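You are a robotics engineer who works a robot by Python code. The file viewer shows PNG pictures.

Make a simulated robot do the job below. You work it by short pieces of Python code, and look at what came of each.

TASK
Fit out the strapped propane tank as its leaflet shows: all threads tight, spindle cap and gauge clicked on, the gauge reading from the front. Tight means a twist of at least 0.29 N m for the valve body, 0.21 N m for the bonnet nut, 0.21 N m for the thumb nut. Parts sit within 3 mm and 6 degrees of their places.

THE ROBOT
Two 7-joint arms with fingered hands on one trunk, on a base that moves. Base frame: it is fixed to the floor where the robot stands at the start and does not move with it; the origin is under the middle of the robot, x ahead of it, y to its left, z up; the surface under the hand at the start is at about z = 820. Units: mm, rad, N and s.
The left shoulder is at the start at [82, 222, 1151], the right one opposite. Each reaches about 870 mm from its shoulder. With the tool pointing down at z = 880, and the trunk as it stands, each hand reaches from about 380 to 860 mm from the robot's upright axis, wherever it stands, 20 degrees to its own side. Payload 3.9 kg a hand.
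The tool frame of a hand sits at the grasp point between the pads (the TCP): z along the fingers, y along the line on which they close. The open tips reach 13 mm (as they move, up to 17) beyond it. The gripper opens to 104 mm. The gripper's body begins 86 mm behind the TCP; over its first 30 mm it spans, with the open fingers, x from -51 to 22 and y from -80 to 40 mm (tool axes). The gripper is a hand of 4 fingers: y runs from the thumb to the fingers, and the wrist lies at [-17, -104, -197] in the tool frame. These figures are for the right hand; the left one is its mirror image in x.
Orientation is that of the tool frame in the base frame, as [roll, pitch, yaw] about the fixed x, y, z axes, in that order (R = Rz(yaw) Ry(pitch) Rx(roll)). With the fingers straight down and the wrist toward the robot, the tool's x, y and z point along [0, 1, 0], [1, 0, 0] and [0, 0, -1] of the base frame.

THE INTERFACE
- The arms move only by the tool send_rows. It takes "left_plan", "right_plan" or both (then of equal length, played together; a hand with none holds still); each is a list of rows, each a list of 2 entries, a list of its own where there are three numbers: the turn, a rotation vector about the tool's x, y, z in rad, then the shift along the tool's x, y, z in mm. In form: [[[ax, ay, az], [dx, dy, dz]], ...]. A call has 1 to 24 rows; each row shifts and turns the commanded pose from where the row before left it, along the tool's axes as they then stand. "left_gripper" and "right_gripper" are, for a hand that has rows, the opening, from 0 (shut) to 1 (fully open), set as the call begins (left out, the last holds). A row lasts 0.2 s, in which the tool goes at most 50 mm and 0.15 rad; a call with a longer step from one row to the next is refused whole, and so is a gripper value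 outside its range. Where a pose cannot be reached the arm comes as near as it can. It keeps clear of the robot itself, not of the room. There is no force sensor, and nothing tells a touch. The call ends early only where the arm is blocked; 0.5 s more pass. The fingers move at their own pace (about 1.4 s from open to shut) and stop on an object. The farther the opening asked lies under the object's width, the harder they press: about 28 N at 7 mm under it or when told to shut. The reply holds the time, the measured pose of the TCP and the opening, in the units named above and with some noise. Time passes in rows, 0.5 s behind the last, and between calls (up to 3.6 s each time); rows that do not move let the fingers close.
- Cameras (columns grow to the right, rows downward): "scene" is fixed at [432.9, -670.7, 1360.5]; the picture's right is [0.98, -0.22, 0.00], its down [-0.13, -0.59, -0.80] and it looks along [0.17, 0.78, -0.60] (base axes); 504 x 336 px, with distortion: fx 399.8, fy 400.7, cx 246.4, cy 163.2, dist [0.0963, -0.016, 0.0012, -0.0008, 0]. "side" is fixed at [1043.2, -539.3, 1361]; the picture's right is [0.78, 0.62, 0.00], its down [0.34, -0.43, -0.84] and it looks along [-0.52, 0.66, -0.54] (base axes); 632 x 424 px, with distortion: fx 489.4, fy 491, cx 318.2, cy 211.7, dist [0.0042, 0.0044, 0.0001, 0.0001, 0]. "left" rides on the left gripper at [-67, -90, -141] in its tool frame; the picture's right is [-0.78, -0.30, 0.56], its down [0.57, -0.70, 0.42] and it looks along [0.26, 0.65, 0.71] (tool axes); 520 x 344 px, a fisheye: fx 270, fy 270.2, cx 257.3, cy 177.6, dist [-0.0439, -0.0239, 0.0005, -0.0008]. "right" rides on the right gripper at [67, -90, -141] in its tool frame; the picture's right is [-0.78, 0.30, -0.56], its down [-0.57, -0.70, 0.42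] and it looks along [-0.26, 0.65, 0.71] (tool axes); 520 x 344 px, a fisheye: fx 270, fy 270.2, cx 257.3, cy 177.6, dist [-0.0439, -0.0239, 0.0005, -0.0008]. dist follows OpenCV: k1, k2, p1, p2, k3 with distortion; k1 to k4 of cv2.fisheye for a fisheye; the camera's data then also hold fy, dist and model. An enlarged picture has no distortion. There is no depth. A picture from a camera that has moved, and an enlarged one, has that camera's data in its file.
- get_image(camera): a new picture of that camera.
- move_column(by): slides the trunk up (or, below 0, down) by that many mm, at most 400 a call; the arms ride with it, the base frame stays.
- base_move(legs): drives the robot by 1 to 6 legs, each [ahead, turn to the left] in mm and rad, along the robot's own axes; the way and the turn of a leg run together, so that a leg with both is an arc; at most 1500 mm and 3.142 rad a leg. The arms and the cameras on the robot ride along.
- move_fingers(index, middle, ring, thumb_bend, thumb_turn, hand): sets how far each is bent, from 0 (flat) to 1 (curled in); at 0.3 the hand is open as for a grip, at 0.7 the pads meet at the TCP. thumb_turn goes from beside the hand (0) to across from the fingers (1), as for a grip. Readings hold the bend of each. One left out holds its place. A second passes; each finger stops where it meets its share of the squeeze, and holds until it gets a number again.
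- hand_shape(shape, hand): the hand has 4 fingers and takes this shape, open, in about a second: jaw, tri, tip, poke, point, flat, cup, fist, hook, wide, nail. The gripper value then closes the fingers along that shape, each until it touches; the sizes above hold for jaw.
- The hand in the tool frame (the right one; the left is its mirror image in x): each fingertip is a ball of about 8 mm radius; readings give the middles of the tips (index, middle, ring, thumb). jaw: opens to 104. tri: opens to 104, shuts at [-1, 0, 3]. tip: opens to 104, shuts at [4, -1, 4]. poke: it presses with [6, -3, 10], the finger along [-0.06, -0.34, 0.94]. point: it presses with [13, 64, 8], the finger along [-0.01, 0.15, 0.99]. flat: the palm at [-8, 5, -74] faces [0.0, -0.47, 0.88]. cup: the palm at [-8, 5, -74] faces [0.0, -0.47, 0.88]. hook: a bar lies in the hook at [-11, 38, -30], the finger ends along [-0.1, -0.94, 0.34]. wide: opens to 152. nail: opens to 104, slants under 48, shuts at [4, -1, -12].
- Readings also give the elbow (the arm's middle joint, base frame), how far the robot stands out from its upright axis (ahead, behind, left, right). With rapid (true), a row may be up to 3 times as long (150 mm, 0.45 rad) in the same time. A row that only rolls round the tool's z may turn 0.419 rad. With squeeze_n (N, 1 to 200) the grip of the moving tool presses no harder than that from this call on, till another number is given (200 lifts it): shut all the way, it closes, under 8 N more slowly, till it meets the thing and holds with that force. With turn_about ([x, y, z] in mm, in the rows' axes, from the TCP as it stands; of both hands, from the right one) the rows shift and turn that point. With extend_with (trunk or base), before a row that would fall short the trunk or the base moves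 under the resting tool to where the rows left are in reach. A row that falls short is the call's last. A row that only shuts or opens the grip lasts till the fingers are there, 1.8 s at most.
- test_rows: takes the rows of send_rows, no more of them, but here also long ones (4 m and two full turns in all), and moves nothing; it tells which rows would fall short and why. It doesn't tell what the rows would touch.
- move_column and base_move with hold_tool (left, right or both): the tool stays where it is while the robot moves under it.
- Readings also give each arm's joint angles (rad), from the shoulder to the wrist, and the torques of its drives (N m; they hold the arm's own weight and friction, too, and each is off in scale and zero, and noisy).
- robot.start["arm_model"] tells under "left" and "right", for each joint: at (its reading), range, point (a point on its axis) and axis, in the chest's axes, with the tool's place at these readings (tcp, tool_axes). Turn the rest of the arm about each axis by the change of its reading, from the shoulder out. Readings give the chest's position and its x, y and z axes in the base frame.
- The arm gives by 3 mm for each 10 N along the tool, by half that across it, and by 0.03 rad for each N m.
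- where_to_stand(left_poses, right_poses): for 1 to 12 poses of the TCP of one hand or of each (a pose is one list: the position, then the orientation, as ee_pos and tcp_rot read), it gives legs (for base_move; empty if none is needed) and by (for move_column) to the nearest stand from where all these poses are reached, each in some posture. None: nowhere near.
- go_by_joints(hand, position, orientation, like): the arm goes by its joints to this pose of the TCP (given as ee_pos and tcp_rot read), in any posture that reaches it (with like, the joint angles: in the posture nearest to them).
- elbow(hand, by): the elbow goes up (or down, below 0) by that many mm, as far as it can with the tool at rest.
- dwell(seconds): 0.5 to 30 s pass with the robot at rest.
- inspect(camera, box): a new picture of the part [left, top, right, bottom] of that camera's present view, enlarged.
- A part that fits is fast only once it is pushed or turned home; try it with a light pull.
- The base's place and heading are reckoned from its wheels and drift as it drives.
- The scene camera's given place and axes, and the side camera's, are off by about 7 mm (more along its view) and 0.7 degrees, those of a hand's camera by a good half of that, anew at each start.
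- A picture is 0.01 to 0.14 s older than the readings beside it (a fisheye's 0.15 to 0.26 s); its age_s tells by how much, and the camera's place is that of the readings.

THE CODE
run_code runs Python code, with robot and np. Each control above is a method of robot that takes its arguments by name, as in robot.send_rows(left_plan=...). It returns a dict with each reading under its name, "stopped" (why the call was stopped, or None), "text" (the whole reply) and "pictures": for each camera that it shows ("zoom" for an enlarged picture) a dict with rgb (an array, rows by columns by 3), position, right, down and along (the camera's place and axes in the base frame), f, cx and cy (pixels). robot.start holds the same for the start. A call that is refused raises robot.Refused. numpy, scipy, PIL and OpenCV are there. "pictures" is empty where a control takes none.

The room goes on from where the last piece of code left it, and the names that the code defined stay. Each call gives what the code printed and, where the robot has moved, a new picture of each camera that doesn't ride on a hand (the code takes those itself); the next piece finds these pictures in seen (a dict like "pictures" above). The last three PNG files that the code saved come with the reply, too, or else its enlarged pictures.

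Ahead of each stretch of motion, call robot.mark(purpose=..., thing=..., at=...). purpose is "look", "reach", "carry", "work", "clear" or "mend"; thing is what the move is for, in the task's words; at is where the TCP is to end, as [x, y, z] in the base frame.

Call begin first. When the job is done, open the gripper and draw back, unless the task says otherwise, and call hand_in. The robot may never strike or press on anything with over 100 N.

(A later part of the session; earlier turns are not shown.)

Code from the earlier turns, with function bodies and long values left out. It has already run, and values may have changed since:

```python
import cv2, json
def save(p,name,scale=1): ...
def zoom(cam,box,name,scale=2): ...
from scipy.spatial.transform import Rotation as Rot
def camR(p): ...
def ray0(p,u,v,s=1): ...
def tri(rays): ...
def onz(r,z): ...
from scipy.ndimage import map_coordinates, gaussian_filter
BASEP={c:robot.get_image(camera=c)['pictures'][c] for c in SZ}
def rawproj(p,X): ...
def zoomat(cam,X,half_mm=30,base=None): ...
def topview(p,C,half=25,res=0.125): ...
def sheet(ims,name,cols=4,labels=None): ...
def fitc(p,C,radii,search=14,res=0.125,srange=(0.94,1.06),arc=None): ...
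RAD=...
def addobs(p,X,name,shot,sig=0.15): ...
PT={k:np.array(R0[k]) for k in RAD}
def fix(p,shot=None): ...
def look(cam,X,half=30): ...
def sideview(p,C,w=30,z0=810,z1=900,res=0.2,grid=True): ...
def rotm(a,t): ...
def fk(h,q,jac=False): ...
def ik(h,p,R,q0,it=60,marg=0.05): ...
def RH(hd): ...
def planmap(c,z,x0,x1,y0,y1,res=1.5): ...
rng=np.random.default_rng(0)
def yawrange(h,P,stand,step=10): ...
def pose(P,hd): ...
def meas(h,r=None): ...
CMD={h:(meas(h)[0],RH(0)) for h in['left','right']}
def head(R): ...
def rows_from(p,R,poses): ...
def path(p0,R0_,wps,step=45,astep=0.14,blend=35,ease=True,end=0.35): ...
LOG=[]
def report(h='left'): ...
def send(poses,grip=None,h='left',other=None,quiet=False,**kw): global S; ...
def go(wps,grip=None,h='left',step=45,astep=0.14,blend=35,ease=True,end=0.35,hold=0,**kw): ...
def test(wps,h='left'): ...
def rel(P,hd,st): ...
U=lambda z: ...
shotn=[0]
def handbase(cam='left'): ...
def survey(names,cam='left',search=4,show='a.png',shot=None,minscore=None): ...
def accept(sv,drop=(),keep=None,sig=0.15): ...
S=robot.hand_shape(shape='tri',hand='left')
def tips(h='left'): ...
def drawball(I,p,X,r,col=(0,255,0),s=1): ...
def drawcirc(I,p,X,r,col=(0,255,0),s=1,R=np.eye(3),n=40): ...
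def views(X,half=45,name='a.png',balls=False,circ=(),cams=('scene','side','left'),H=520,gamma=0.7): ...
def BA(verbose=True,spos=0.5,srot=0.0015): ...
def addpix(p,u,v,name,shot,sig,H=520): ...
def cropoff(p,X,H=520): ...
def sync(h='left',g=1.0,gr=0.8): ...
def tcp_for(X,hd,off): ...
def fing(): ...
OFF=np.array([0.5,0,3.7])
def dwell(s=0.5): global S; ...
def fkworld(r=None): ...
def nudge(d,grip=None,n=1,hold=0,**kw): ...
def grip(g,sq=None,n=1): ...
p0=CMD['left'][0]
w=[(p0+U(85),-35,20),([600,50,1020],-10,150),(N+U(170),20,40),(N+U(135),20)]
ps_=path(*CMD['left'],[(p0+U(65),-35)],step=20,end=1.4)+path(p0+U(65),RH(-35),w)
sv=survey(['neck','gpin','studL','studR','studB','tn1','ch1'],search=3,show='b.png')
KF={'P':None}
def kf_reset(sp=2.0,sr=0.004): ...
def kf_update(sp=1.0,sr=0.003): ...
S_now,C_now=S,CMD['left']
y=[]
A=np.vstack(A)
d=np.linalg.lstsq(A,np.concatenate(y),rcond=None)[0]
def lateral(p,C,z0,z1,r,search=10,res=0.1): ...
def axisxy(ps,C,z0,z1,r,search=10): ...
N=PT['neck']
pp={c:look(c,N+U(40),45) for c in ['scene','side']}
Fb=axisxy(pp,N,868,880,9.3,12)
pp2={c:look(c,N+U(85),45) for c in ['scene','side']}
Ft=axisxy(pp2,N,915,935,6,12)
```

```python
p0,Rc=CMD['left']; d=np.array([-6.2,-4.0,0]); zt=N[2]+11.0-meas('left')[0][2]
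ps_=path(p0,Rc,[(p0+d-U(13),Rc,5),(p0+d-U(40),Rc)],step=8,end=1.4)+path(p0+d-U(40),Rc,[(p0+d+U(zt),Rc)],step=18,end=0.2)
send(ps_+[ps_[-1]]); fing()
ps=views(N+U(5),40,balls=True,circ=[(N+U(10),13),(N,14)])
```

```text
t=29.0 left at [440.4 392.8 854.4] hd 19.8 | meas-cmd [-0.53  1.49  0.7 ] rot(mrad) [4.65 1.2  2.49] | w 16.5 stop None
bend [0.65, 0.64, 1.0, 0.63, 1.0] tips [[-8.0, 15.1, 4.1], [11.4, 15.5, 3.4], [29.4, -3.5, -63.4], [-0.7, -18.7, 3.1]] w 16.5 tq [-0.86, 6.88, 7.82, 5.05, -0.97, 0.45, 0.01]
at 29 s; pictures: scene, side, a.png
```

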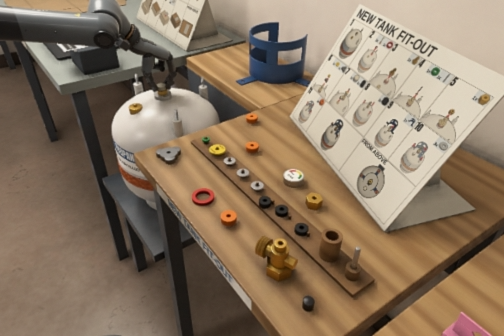

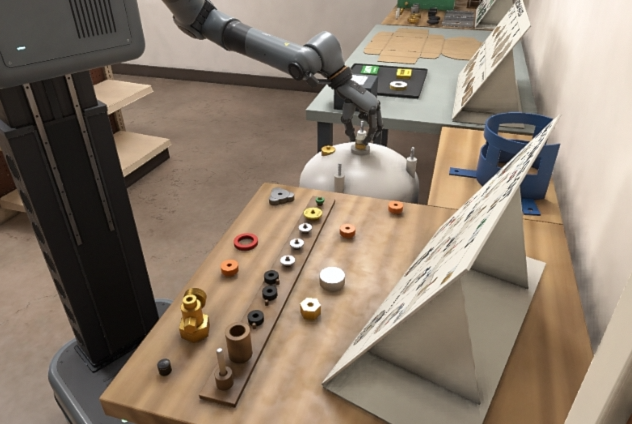

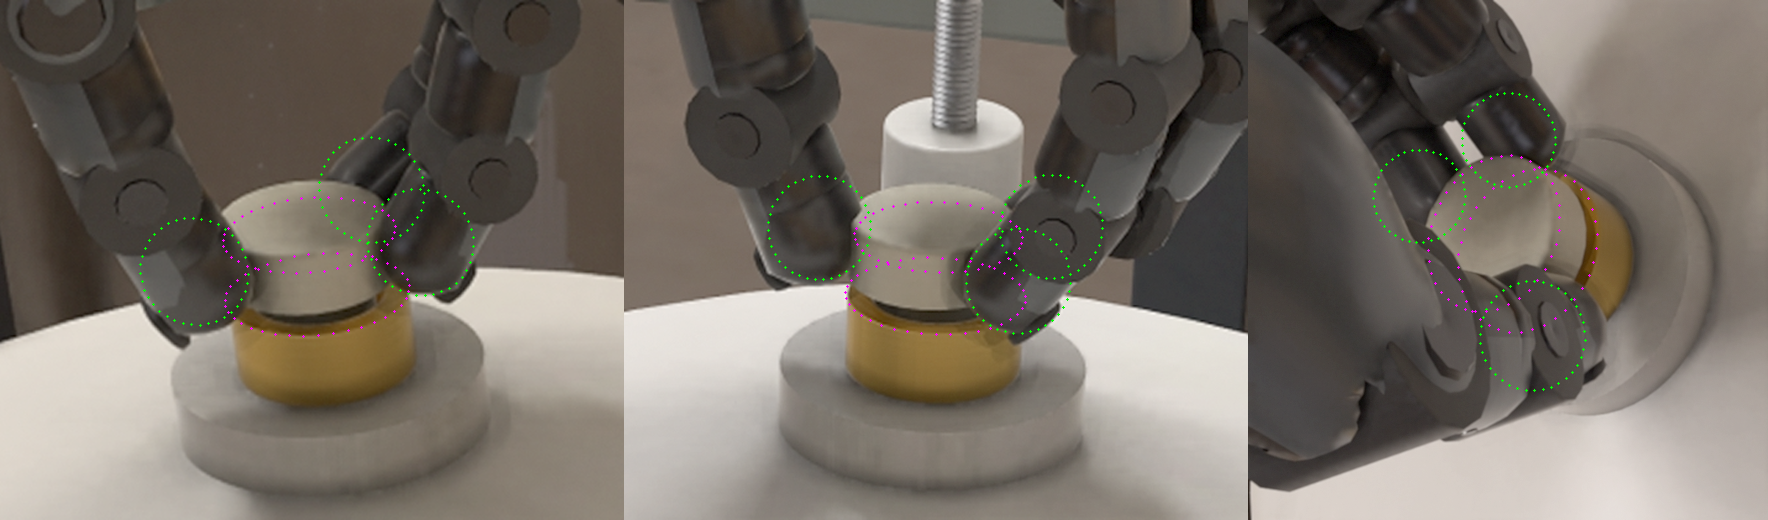

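```python
kf_update()
nudge([0,0,-3.5],n=1,hold=1)
robot.mark(purpose='clear',thing='dip tube',at=list(N+U(60)))
p0,Rc=CMD['left']; send([(p0,Rc)]*2,0.57)
X=PT['red']; P=tcp_for(X-U(4),-20,OFF)
robot.mark(purpose='reach',thing='red ring',at=[P[0],P[1],833])
w=[(p0+U(65),20,35),([540,170,925],0,150),(P+U(60),-20,35),(P+U(22),-20)]
print(test(w).split('\n')[0]); go(w,hold=2); kf_update(); fing()
sv=survey(['red','tn3','w3','w2','w1','g1','g2','g3','gauge','bonnet','valve'],search=3,show='b.png')
ims=[sideview(look(c,N,35),N,30,820,870,0.15) for c in['scene','side']]; sheet(ims,'c.png',2)
```

```text
t=29.8 left at [440.7 391.6 852.7] hd 19.7 | meas-cmd [ 0.05 -0.26  1.99] rot(mrad) [ 7.01 -3.11  0.06] | w 18.0 stop None
t=32.3 left at [439.7 391.1 849.3] hd 19.8 | meas-cmd [-0.95 -0.76 -1.41] rot(mrad) [1.15 1.37 2.07] | w 60.5 stop None
every row is in reach
t=35.8 left at [492.  -56.3 850.5] hd -19.8 | meas-cmd [-0.04 -0.78  0.39] rot(mrad) [-2.28  2.52  3.27] | w 60.5 stop None
bend [0.47, 0.47, 0.95, 0.46, 1.0] tips [[-10.2, 37.1, 4.2], [10.2, 38.3, 3.8], [29.8, -7.6, -53.9], [0.5, -38.6, 3.6]] w 60.5 tq [6.91, 0.88, 4.69, 7.78, -1.29, 0.58, -0.01]
shot 9 {'red': [-2.7, -2.0], 'tn3': [-1.0, 0.6], 'w3': [3.4, 3.2], 'w2': [2.8, 2.2], 'w1': [-1.7, -1.6], 'g1': [-2.1, 0.5], 'g2': [-2.3, 0.8], 'g3': [-2.4, 1.3], 'gauge': [-2.0, 0.4], 'bonnet': [-2.8, 0.6]}
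at 36 s; pictures: scene, side, b.png, c.png
```

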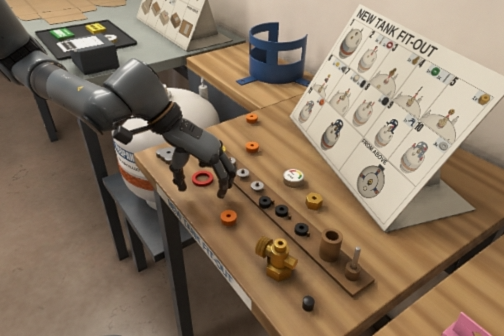

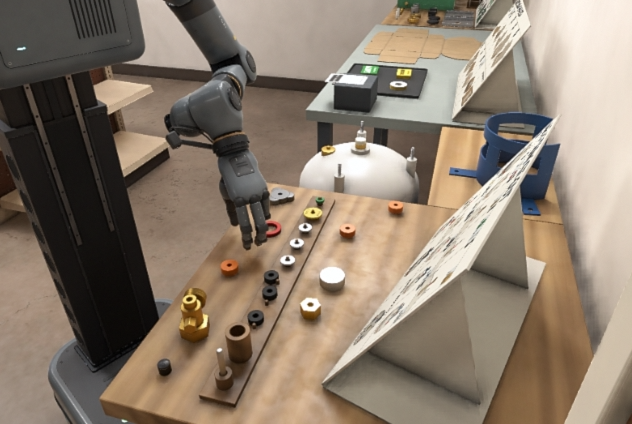

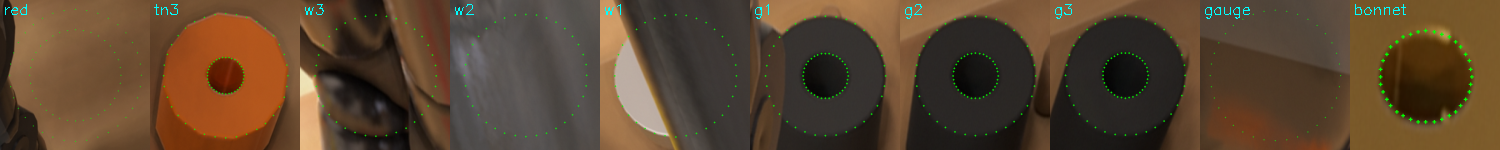

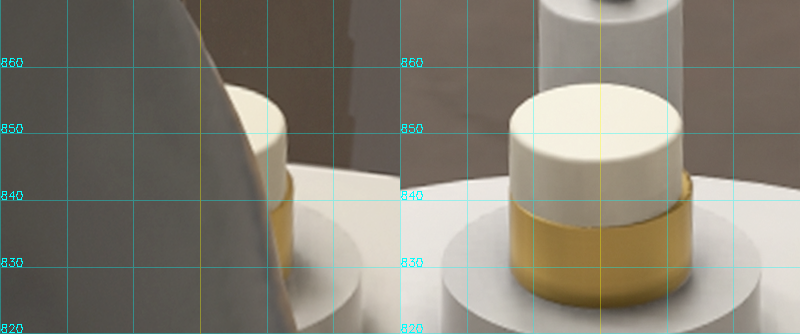

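```python
accept(sv,keep=['tn3','g1','g2','g3','bonnet'])
for c in['scene','side']: BASEP[c]=seen[c]; BASEP[c]['cam']=c
def rawray(c,u,v):
    p=fix(BASEP[c]); K=np.array([[p['f'],0,p['cx']],[0,p['fy'],p['cy']],[0,0,1.]]); n=cv2.undistortPoints(np.array([[[u,v]]],float),K,np.array(p['dist']))[0,0]
    d=camR(p)@np.r_[n,1]; return p['position'],d/np.linalg.norm(d)
X,e=tri([rawray('scene',203,177),rawray('side',271,227)]); print(X,e)
ps=views(X,70,balls=True)
save(handbase(),'b.png',2)
```

```text
[500.2    3.92 827.56] [0.671081457916441, 0.6710814579165763]
at 36 s; pictures: a.png, b.png
```

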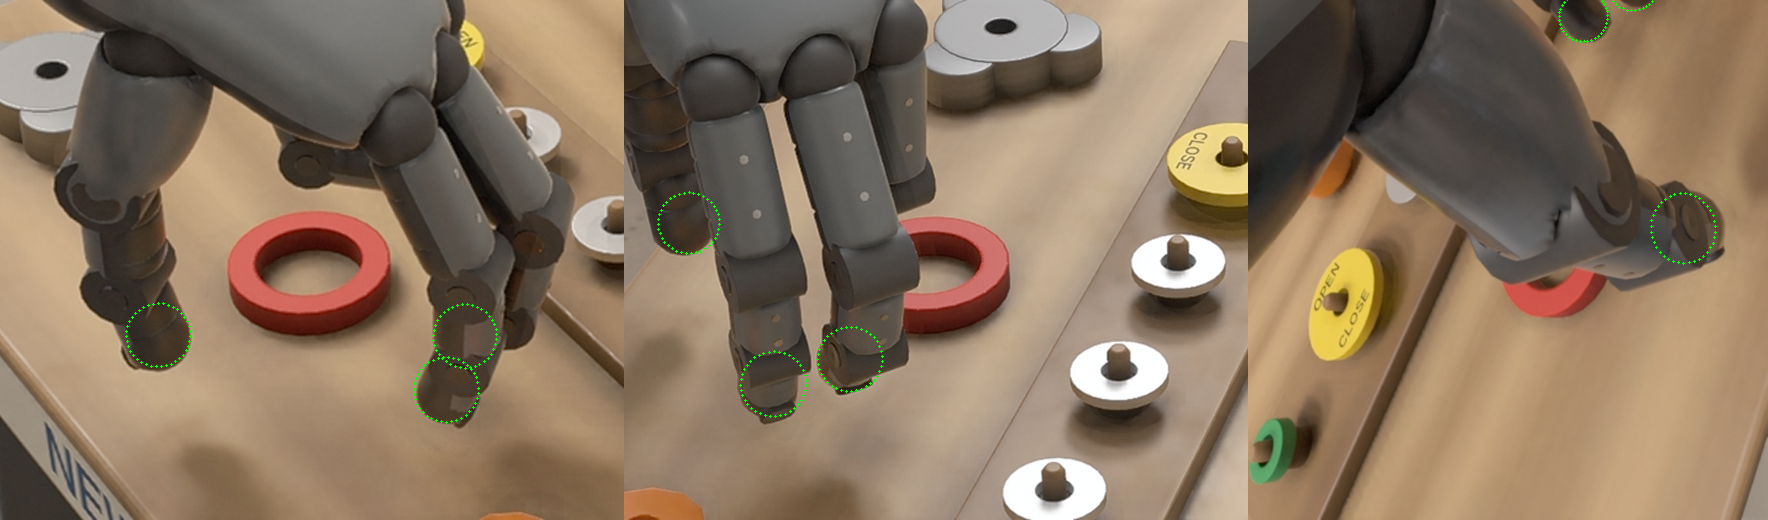

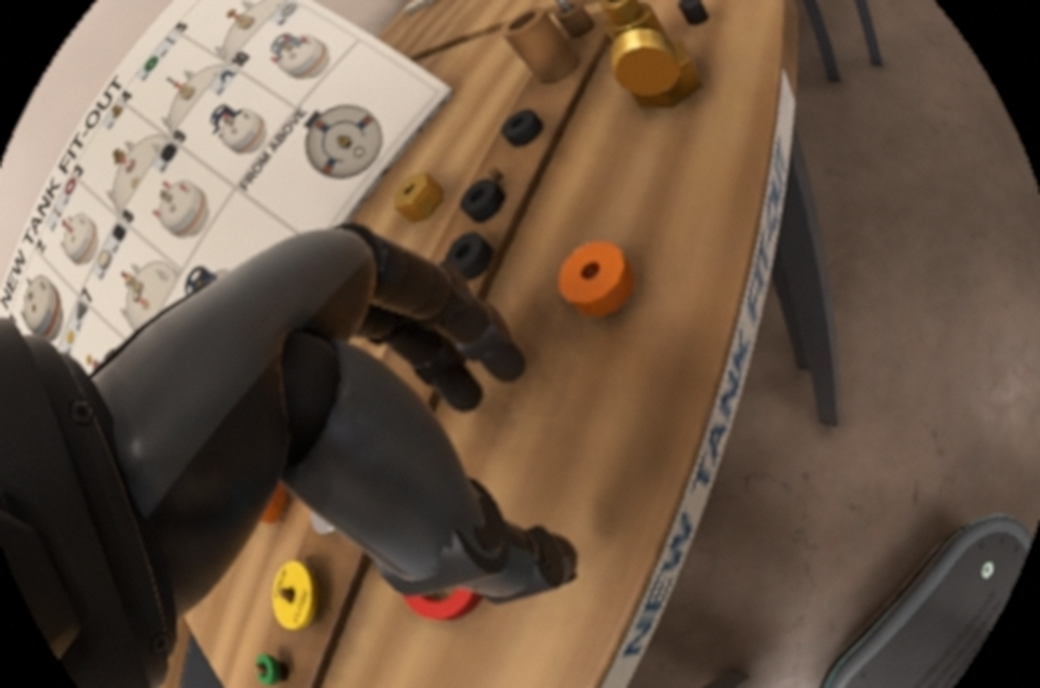

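```python
BA(False,spos=0.7,srot=0.002)
def locate(X,rad,cams=('scene','side'),search=4,z=None,name='b.png',half=None):
    rs=[];ims=[];X=np.array(X,float)
    for c in cams:
        p=look(c,X,half or max(rad)+search+8)
        if p is None: continue
        Y,Rs,O=fitc(p,X,rad,search=search,srange=(0.96,1.04)); rs.append((p['position'],(Y-p['position'])/np.linalg.norm(Y-p['position']))); ims.append(O); print(' ',c,Y,Rs)
    if name: sheet(ims,name,len(ims),list(cams))
    if z is not None: return np.mean([onz(r,z) for r in rs],0)
    Y,e=tri(rs); print('  ->',Y,np.round(e,2)); return Y
X=locate([500,4,PT['red'][2]],[15,22],z=PT['red'][2]); print(X); PT['red2']=X; RAD['red2']=RAD['red']
TZ=PT['red'][2]-8; print('table',TZ)
P=tcp_for(X,-60,[0.3,0,0]); P[2]=TZ+14.5
robot.mark(purpose='reach',thing='red ring',at=list(P))
w=[(P+U(16),-60,14),(P,-60)]; print(test(w).split('\n')[0])
go(w,step=20,hold=2,end=0.2); fing()
ps=views(X,45,balls=True,circ=[(X,22)])
```

```text
scene [498.95   1.79 828.31] [14.56 21.85]
  side [498.96   1.64 828.31] [14.65 21.76]
[498.96   1.72 828.31]
table 820.3118207571464
every row is in reach
t=37.9 left at [498.6   1.2 835.3] hd -59.6 | meas-cmd [-0.1  -0.37  0.49] rot(mrad) [ 1.28 -7.35  6.39] | w 60.5 stop None
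bend [0.47, 0.47, 0.95, 0.46, 1.0] tips [[-10.2, 37.1, 4.2], [10.2, 38.3, 3.8], [29.8, -7.6, -53.9], [0.5, -38.6, 3.6]] w 60.5 tq [7.92, 5.91, 7.97, 5.35, -1.01, 0.76, 0.05]
at 38 s; pictures: scene, side, b.png, a.png
```

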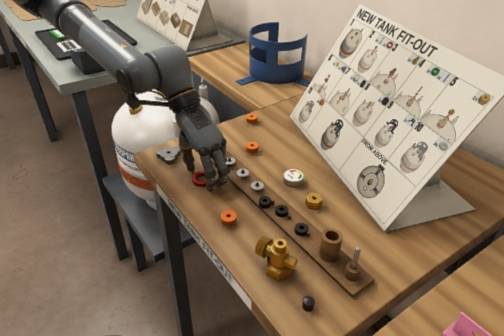

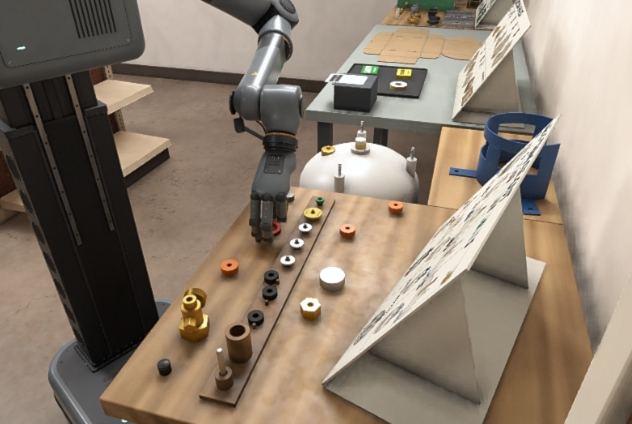

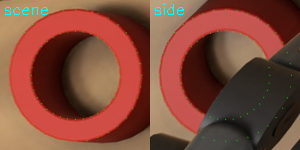

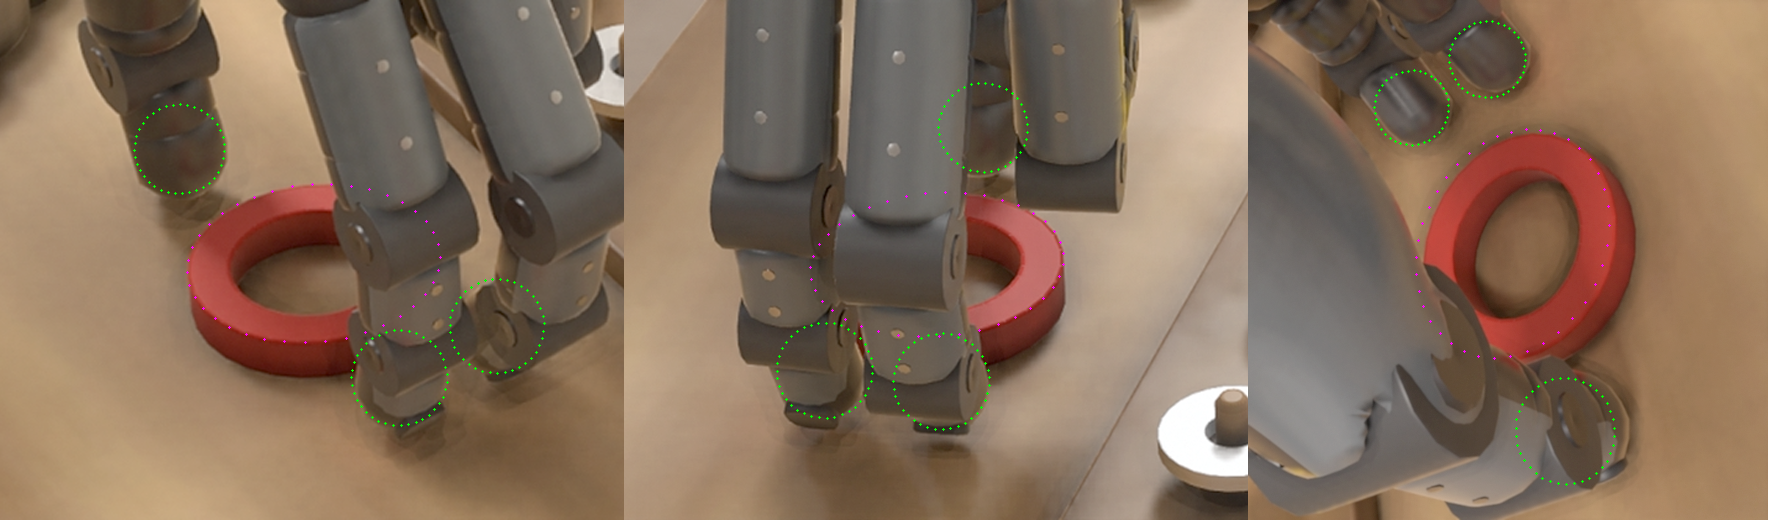

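```python
kf_update(1.0,0.005)
sv=survey(['red2','tn3','g1','g2','g3','bonnet','w3'],search=3,show='b.png')
nudge([0,0,-4.2],n=2,hold=1); fing()
grip(0.0,8,n=3)
ps=views(X,45,balls=True,circ=[(X,22)])
```

```text
shot 10 {'red2': [-1.7, 0.7], 'tn3': [-2.0, 1.7], 'g1': [1.1, 3.0], 'g2': [-3.4, 1.8], 'g3': [-3.3, 2.5], 'bonnet': [-0.8, 2.7], 'w3': [-2.4, 1.9]}
t=38.8 left at [497.4   0.3 832.7] hd -59.6 | meas-cmd [-1.34 -1.19  2.  ] rot(mrad) [ 1.24 -6.82  6.1 ] | w 60.4 stop None
bend [0.47, 0.47, 0.95, 0.46, 1.0] tips [[-10.2, 37.1, 4.2], [11.2, 37.5, 3.5], [29.8, -7.6, -53.9], [0.5, -38.6, 3.6]] w 60.4 tq [7.08, 6.19, 6.38, 4.15, -0.76, 0.42, 0.01]
t=39.9 left at [497.4   0.1 833. ] hd -59.6 | meas-cmd [-1.34 -1.39  2.3 ] rot(mrad) [ 0.37 -7.33  6.1 ] | w 41.8 stop None
bend [0.55, 0.58, 0.95, 0.51, 1.0] tips [[-9.2, 27.3, 4.1], [11.1, 23.5, 3.3], [29.8, -7.6, -53.9], [0.4, -33.7, 3.4]] w 41.8 tq [6.53, 6.79, 6.19, 3.72, -0.68, 0.36, -0.07]
at 40 s; pictures: scene, side, b.png, a.png
```

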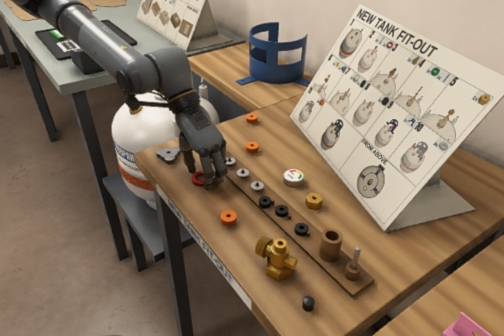

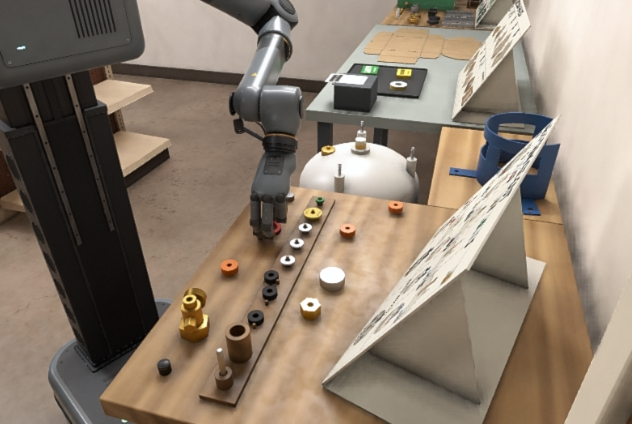

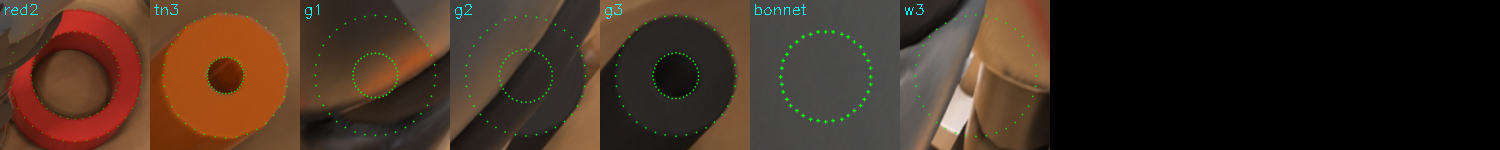

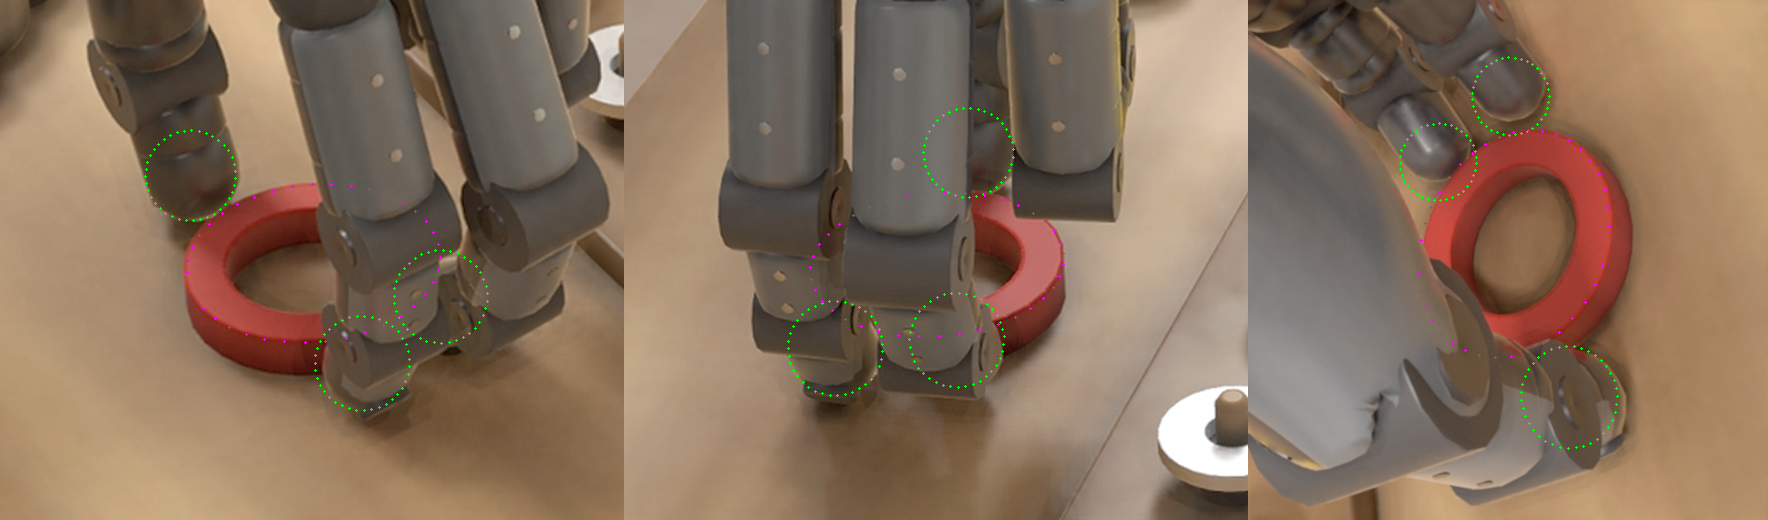

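```python
accept(sv,keep=['tn3','g3'])
robot.mark(purpose='carry',thing='red ring',at=[N[0],N[1],845])
nudge([0,0,0.8],grip=0.0,n=1,hold=2,squeeze_n=10); fing()
ps=views(X,45,balls=True,circ=[(X,22)])
```

```text
t=41.0 left at [497.4   0.1 833.1] hd -59.7 | meas-cmd [-1.34 -1.39  1.6 ] rot(mrad) [-2.87 -5.74  5.1 ] | w 33.7 stop None
bend [0.6, 0.59, 0.98, 0.57, 1.0] tips [[-9.1, 21.2, 3.5], [11.0, 21.7, 3.0], [30.0, -7.4, -57.8], [-0.4, -31.6, 3.4]] w 33.7 tq [7.35, 5.94, 6.63, 4.22, -0.9, 0.19, -0.05]
at 41 s; pictures: scene, side, a.png
```

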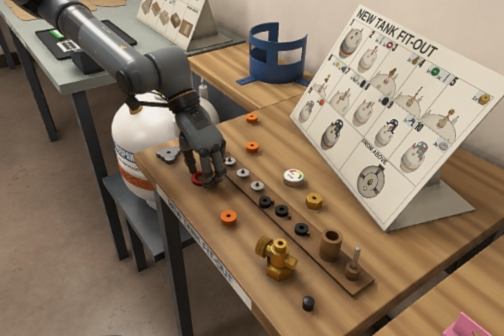

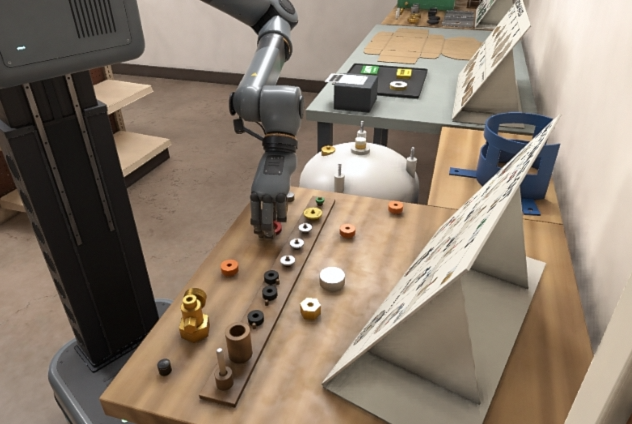

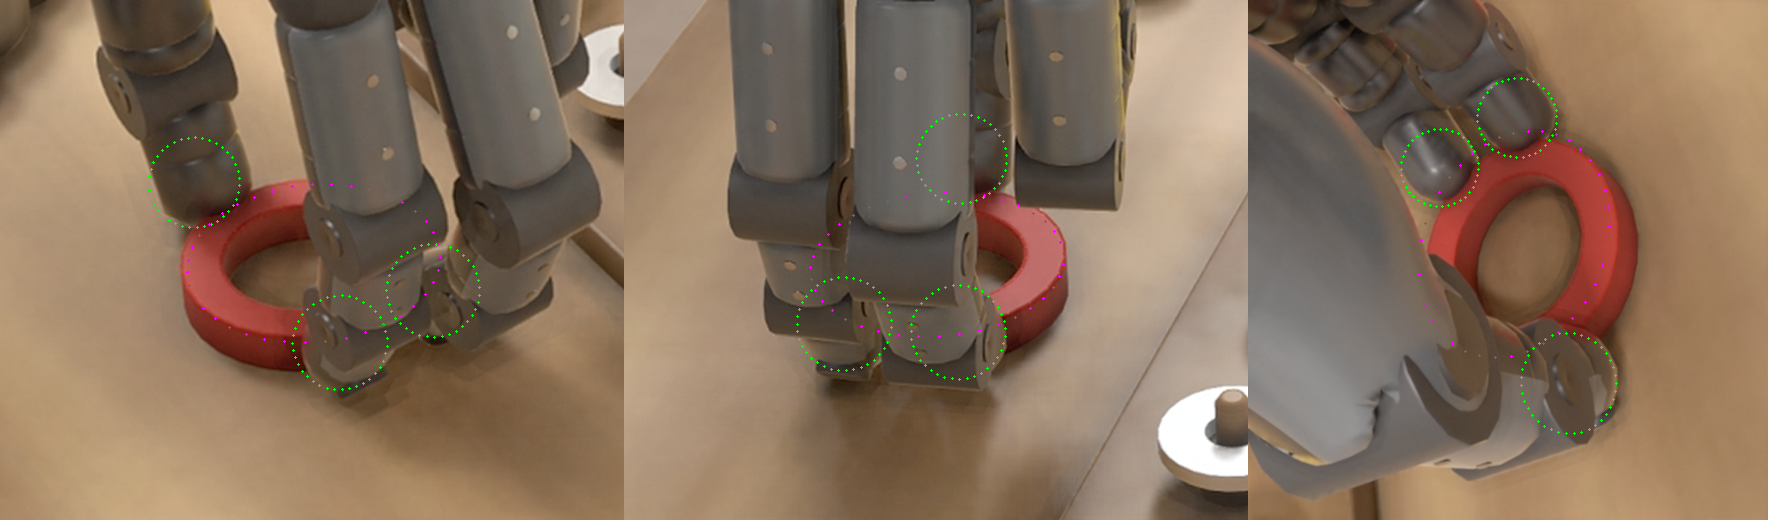

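```python
p0,Rc=CMD['left']
send([(p0+U(z),Rc) for z in (3,8,16,26,36,36)]); fing()
ps=views(meas('left')[0]-U(8),45,balls=True)
```

```text
t=42.7 left at [496.2   0.9 866.9] hd -60.2 | meas-cmd [-2.54 -0.59 -0.6 ] rot(mrad) [ 0.94 -2.36 -3.89] | w 24.0 stop None
bend [0.63, 0.63, 1.0, 0.6, 1.0] tips [[-7.8, 15.5, 4.0], [10.6, 17.0, 3.3], [30.1, -3.3, -63.8], [-0.3, -26.3, 3.4]] w 24.0 tq [8.07, 6.41, 7.88, 4.43, -0.89, 0.69, 0.04]
at 43 s; pictures: scene, side, a.png
```

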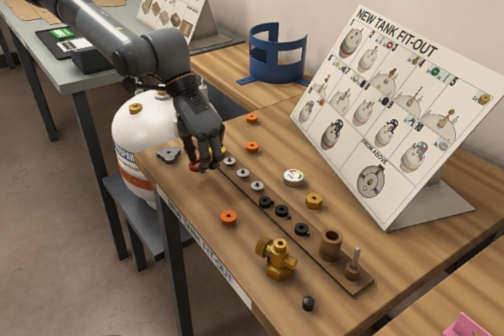

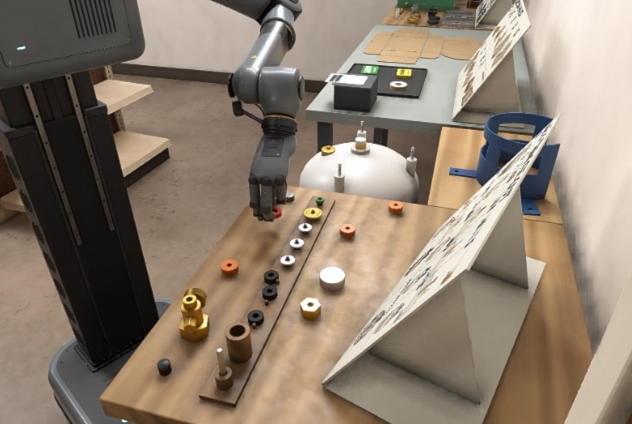

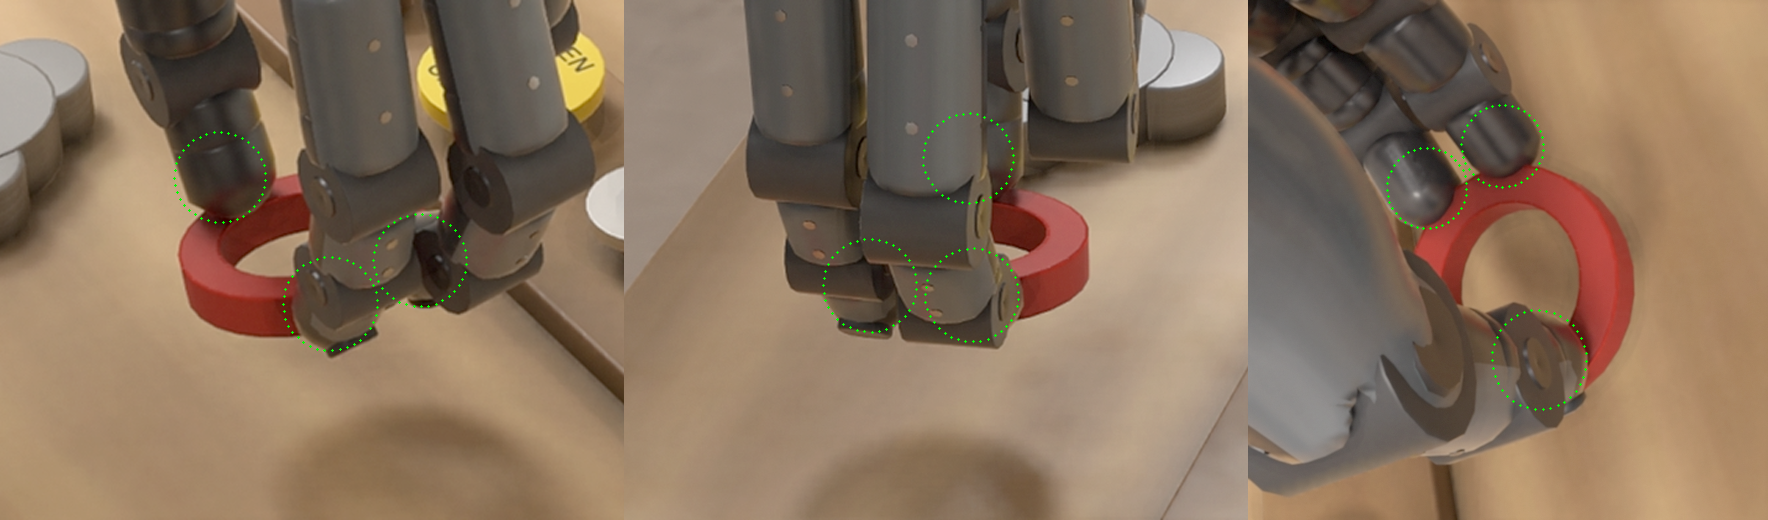

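```python
from scipy.optimize import minimize
def gradmaps(p,sig,chan=None):
    I=p['rgb'].astype(float); I=np.sqrt(I+10) if chan is None else chan(I)[...,None]
    G=gaussian_filter(I,(sig,sig,0)); gy,gx=np.gradient(G,axis=(0,1)); return gx*sig,gy*sig
def model_pts(x,circles,campos,n=48,sil=()):
    """x: centre + tilt; circles: (r,dz,kind) kind: 'a' all, 'n' near half, 'f' far half"""
    R=Rot.from_rotvec([x[3]/100,x[4]/100,0]).as_matrix(); v=R.T@(campos-x[:3]); a0=np.arctan2(v[1],v[0]); P=[];T=[]
    for r,dz,kind in circles:
        a=a0+({'a':np.linspace(0,2*np.pi,n,endpoint=False),'n':np.linspace(-1.4,1.4,n//2),'f':np.pi+np.linspace(-1.4,1.4,n//2)}[kind])
        P.append(np.c_[r*np.cos(a),r*np.sin(a),np.full(len(a),dz)]); T.append(np.c_[-np.sin(a),np.cos(a),0*a])
    for r,z0,z1 in sil:
        m=max(4,int(abs(z1-z0)/1.2))
        for sg in(-1,1):
            a=a0+sg*np.arccos(min(1,r/max(np.hypot(v[0],v[1]),r))); z=np.linspace(z0,z1,m)
            P.append(np.c_[np.full(m,r*np.cos(a)),np.full(m,r*np.sin(a)),z]); T.append(np.tile([0,0,1.],(m,1)))
    return np.vstack(P)@R.T+x[:3],np.vstack(T)@R.T
def fit3d(ps,X0,circles,sil=(),chan=None,spread=(2.5,2.5,2.5,4,4),tilt=True,tries=14,name='b.png',H=420,prior=(6,6,6,12,12),wts=None):
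    x0=np.r_[X0,0,0][:5].astype(float); best=[x0+np.r_[rng.normal(size=5)*spread]*(i>0) for i in range(tries)]
    for lev,(mm,keep) in enumerate([(0.7,5),(0.3,2),(0.15,1)]):
        G={}
        for c,p in ps.items():
            sc=p['f']/((X0[:3]-p['position'])@camR(p))[2]; G[c]=gradmaps(p,max(0.8,mm*sc),chan); 
        Rc={c:camR(p) for c,p in ps.items()}
        def cost(x):
            x=np.array(x); 
            if not tilt: x[3:]=x0[3:]
            tot=0
            for c,p in ps.items():
                P,T=model_pts(x,circles,p['position'],sil=sil); q=(P-p['position'])@Rc[c]; q2=q+0.1*T@Rc[c]
                u=q[:,:2]/q[:,2:]*p['f']+[p['cx'],p['cy']]; t=q2[:,:2]/q2[:,2:]*p['f']+[p['cx'],p['cy']]-u; t/=np.linalg.norm(t,axis=1,keepdims=True)
                uf=u.astype(np.float32); gx=cv2.remap(G[c][0],uf[:,:1],uf[:,1:],cv2.INTER_LINEAR).reshape(len(u),-1); gy=cv2.remap(G[c][1],uf[:,:1],uf[:,1:],cv2.INTER_LINEAR).reshape(len(u),-1)
                gn=np.linalg.norm(-gx*t[:,1:]+gy*t[:,:1],axis=1); gt=np.linalg.norm(gx*t[:,:1]+gy*t[:,1:],axis=1)
                tot+=(wts or {}).get(c,1)*(np.sqrt(gn+1e-3)-0.7*np.sqrt(gt+1e-3)).mean()
            return -tot+0.01*(((x-x0)/prior)**2).sum()
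        res=[minimize(cost,b,method='Nelder-Mead',options=dict(initial_simplex=np.r_[[b],b+np.diag([1,1,1,3,3])*mm*1.5],xatol=0.03,fatol=1e-5,maxfev=500)) for b in best]
        res.sort(key=lambda r:r.fun); best=[r.x for r in res[:keep]]
    x=best[0].copy()
    if not tilt: x[3:]=x0[3:]
    if name:
        ims=[]
        for c,p in ps.items():
            P,_=model_pts(x,circles,p['position'],sil=sil); u=rawproj(p,P); cen=(u.max(0)+u.min(0))/2; h=(u.max(0)-u.min(0)).max()*0.75; s=H/(2*h)
            M=np.array([[s,0,H/2-cen[0]*s],[0,s,H/2-cen[1]*s]]); I=cv2.warpAffine((255*(p['rgb']/255.)**0.7).astype(np.uint8),M,(H,H),flags=cv2.INTER_CUBIC)
            for w in u@M[:,:2].T+M[:,2]: cv2.circle(I,(int(round(w[0])),int(round(w[1]))),1,(0,255,0),-1)
            ims.append(I)
        sheet(ims,name,len(ims),list(ps))
    p,R=meas('left'); ax=Rot.from_rotvec([x[3]/100,x[4]/100,0]).apply([0,0,1.])
    print('fit centre',x[:3],'tilt deg (about x,y)',np.degrees(x[3:]/100),'| in tool',R.T@(x[:3]-p),'axis',R.T@ax,'score',round(-res[0].fun,3))
    return x
def looks(X,half=35,cams=('scene','side','left')):
    return {c:p for c in cams if (p:=look(c,X,half)) is not None}
red=lambda I:12*(I[...,0]-I[...,1])/(I[...,0]+I[...,1]+20)+0.15*np.sqrt(I[...,0]+10)
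p,R=meas('left'); X0=p+R@[0,-3,9]
pp=looks(X0,38); RING=[(22,0,'a'),(14.7,0,'a'),(22,-8,'n'),(14.7,-8,'f')]
x=fit3d(pp,X0,RING,chan=red)
```

```text
fit centre [494.55   9.44 859.45] tilt deg (about x,y) [-7.92 -5.28] | in tool [ 2.79 -8.24  7.45] axis [-0.01 -0.16 -0.99] score 0.813
at 43 s; pictures: b.png
```

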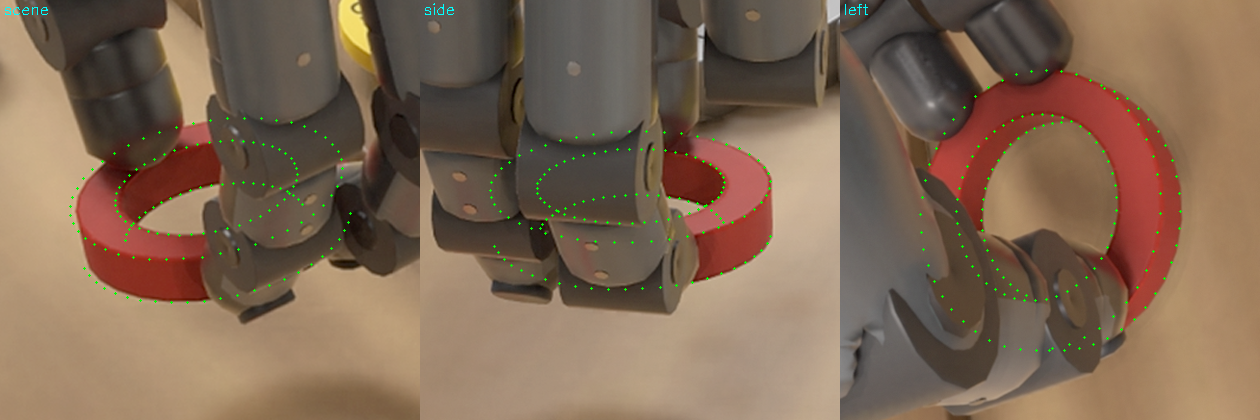

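```python
dwell(1.0); fing()
sv=survey(['tn3','g1','g2','g3','bonnet','w3','w2','valve','cap','gauge'],search=4,show='c.png')
pp=looks(X0,38); x=fit3d(pp,x,RING,chan=red,tries=6)
```

```text
t=43.7 left at [496.3   0.9 866.9] hd -60.2 | meas-cmd [-2.44 -0.59 -0.6 ] rot(mrad) [ 0.94 -2.36 -3.89] | w 24.0 stop None
bend [0.63, 0.63, 1.0, 0.6, 1.0] tips [[-7.8, 15.5, 4.0], [10.6, 17.0, 3.3], [30.1, -3.3, -63.8], [-0.3, -26.3, 3.4]] w 24.0 tq [8.22, 6.28, 7.97, 4.74, -0.96, 0.77, 0.02]
shot 11 {'tn3': [-1.0, -0.3], 'g1': [-1.7, -2.2], 'g2': [-0.7, -0.5], 'g3': [-0.3, -0.7], 'bonnet': [-2.1, -3.9], 'w3': [-1.2, -4.4], 'w2': [-1.0, 4.0], 'valve': [0.4, -2.3], 'cap': [0.4, -2.8], 'gauge': [3.7, 0.8]}
fit centre [494.43   9.42 859.42] tilt deg (about x,y) [-8.36 -5.35] | in tool [ 2.59 -8.33  7.49] axis [-0.01 -0.17 -0.99] score 0.863
at 44 s; pictures: scene, side, c.png, b.png
```

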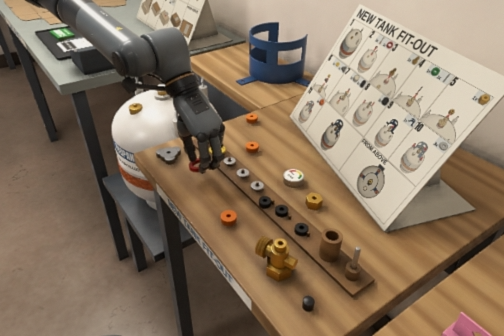

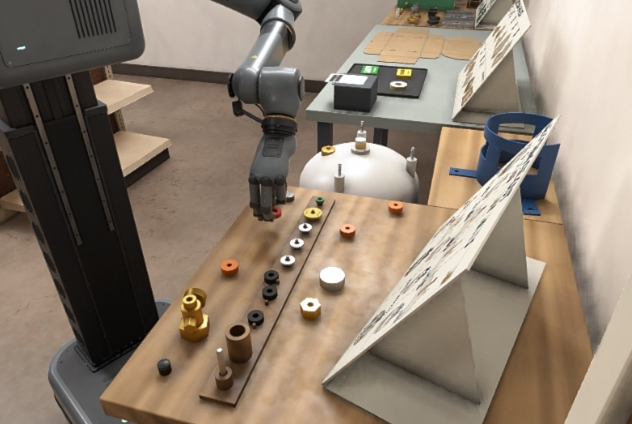

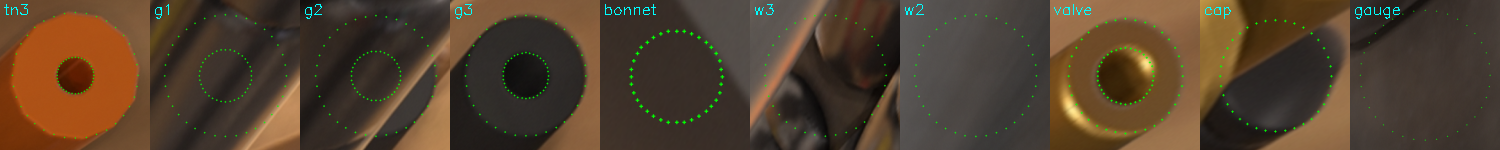

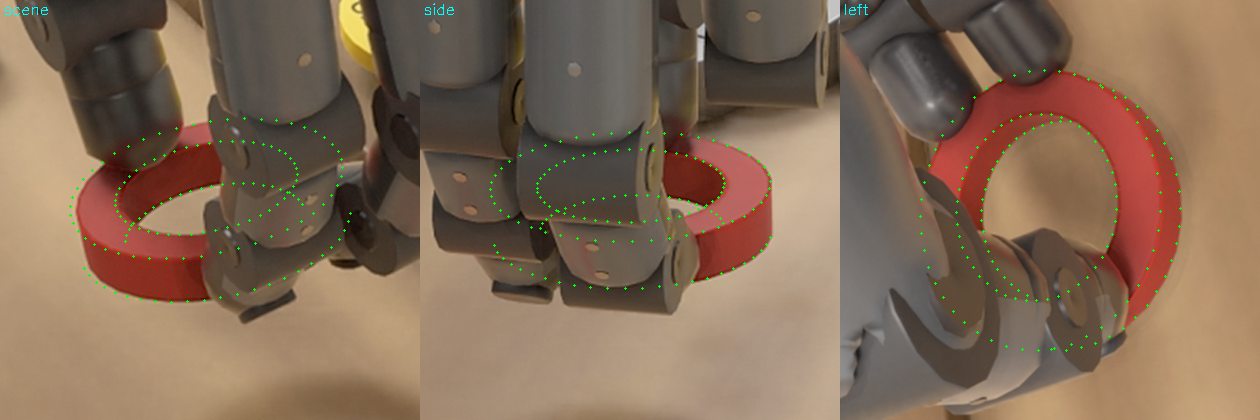

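```python
accept(sv,keep=['tn3','g3','valve']); BA(spos=0.7,srot=0.002)
def intool(x):
    p,R=meas('left'); return R.T@(x[:3]-p),R.T@Rot.from_rotvec([x[3]/100,x[4]/100,0]).apply([0,0,1.])
def align(a,b):
    v=np.cross(a,b); s=np.linalg.norm(v); return np.eye(3) if s<1e-9 else Rot.from_rotvec(v/s*np.arctan2(s,a@b)).as_matrix()
def place_pose(held,X,hd):
    c,a=held; R=RH(hd)@align(a,np.array([0,0,-1.])); return np.array(X,float)-R@c,R
held=intool(x); N=PT['neck']; kf_update()
P,R=place_pose(held,N+U(10+8+9),15)
w=[([505,100,915],-35,120),([490,290,925],0,120),(P+U(30),R,25),(P,R)]
print(test(w).split('\n')[0]); go(w,step=35,hold=2); fing()
sv=survey(['gpin','studR','studB','studL'],search=4,show='c.png')
p,R_=meas('left'); pp=looks(p+R_@held[0]-U(10),42); x=fit3d(pp,p+R_@held[0],RING,chan=red,tries=8)
```

```text
rms 0.08 worst [('side', 0, 'spindle', 0.25), ('scene', 0, 'spindle', 0.23), ('right', 0, 'ch1', 0.21), ('side', 0, 'gauge', 0.19)]
left [ 2.11 -0.32 -1.3  -4.05 -1.31 -5.11] +- [0.78 0.84 0.9  1.52 1.42 1.46]
 shot 10 [-0.24 -0.26 -0.3   0.98 -1.34 -0.2 ]
 shot 11 [-0.21  0.09  0.57 -1.36  0.44  0.97]
 shot 9 [ 0.09 -0.15 -0.69  1.08 -0.11  0.07]
neck [440.53 393.91 841.89] +- [0.89 0.89 1.08]
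red [492.25 -54.29 827.96] +- [0.64 0.67 1.04]
every row is in reach
t=47.3 left at [449.6 393.9 873.1] hd 15.1 | meas-cmd [-0.76  0.   -1.75] rot(mrad) [-0.85  0.97  1.93] | w 23.9 stop None
bend [0.64, 0.63, 1.0, 0.6, 1.0] tips [[-7.8, 15.5, 4.0], [10.6, 17.0, 3.3], [30.1, -3.3, -63.8], [-0.3, -26.3, 3.4]] w 23.9 tq [1.05, 7.28, 10.82, 2.46, -1.19, 0.57, 0.01]
shot 12 {'gpin': [-0.5, -0.6], 'studR': [-0.6, -0.5], 'studB': [3.0, 1.7], 'studL': [-0.7, -1.1]}
fit centre [439.57 393.46 865.97] tilt deg (about x,y) [-0.45  0.92] | in tool [ 2.24 -8.42  8.7 ] axis [-0.   -0.16 -0.99] score 1.308
at 47 s; pictures: scene, side, c.png, b.png
```

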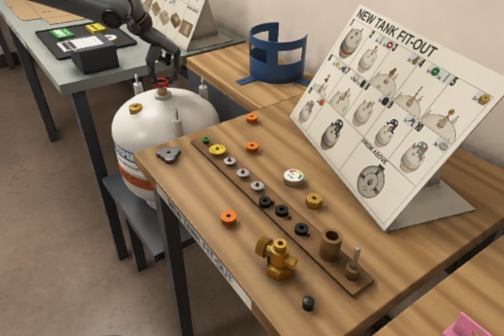

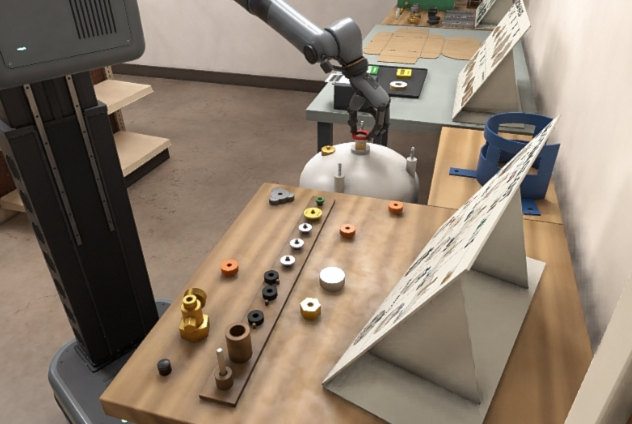

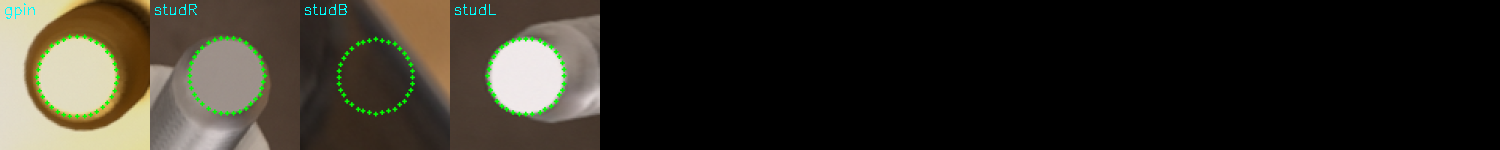

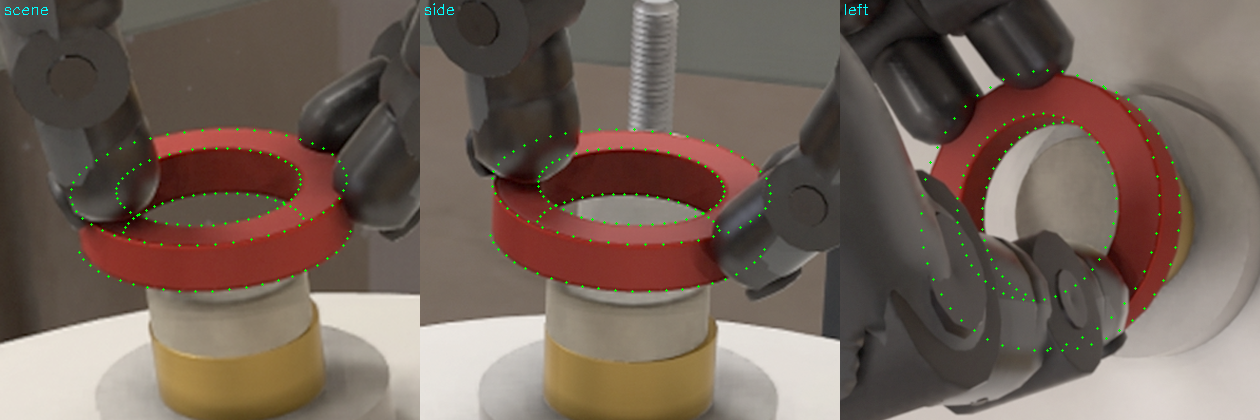

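```python
accept(sv,drop=['studB']); kf_update()
p0,Rc=CMD['left']
send([(p0+np.array(d),Rc) for d in ([0.8,0.4,-3],[0.8,0.4,-7],[0.8,0.4,-11],[0.8,0.4,-14],[0.8,0.4,-15],[0.8,0.4,-15])]); fing()
p,R_=meas('left'); pp=looks(p+R_@held[0]-U(10),42); x=fit3d(pp,p+R_@held[0],RING,chan=red,tries=6); print(N)
```

```text
t=48.7 left at [449.1 393.2 857.9] hd 15.1 | meas-cmd [-1.85 -1.07 -1.56] rot(mrad) [-0.34  0.86  1.57] | w 23.9 stop None
bend [0.64, 0.63, 1.0, 0.6, 1.0] tips [[-7.8, 15.5, 4.0], [10.6, 17.0, 3.3], [30.1, -3.3, -63.8], [-0.3, -26.3, 3.4]] w 23.9 tq [2.66, 7.96, 9.18, 1.97, -1.0, 0.6, -0.06]
fit centre [441.39 393.48 853.2 ] tilt deg (about x,y) [-0.44  0.04] | in tool [ 2.31 -6.45  5.89] axis [ 0.   -0.17 -0.99] score 1.148
[440.53 393.91 841.89]
at 49 s; pictures: scene, side, b.png
```

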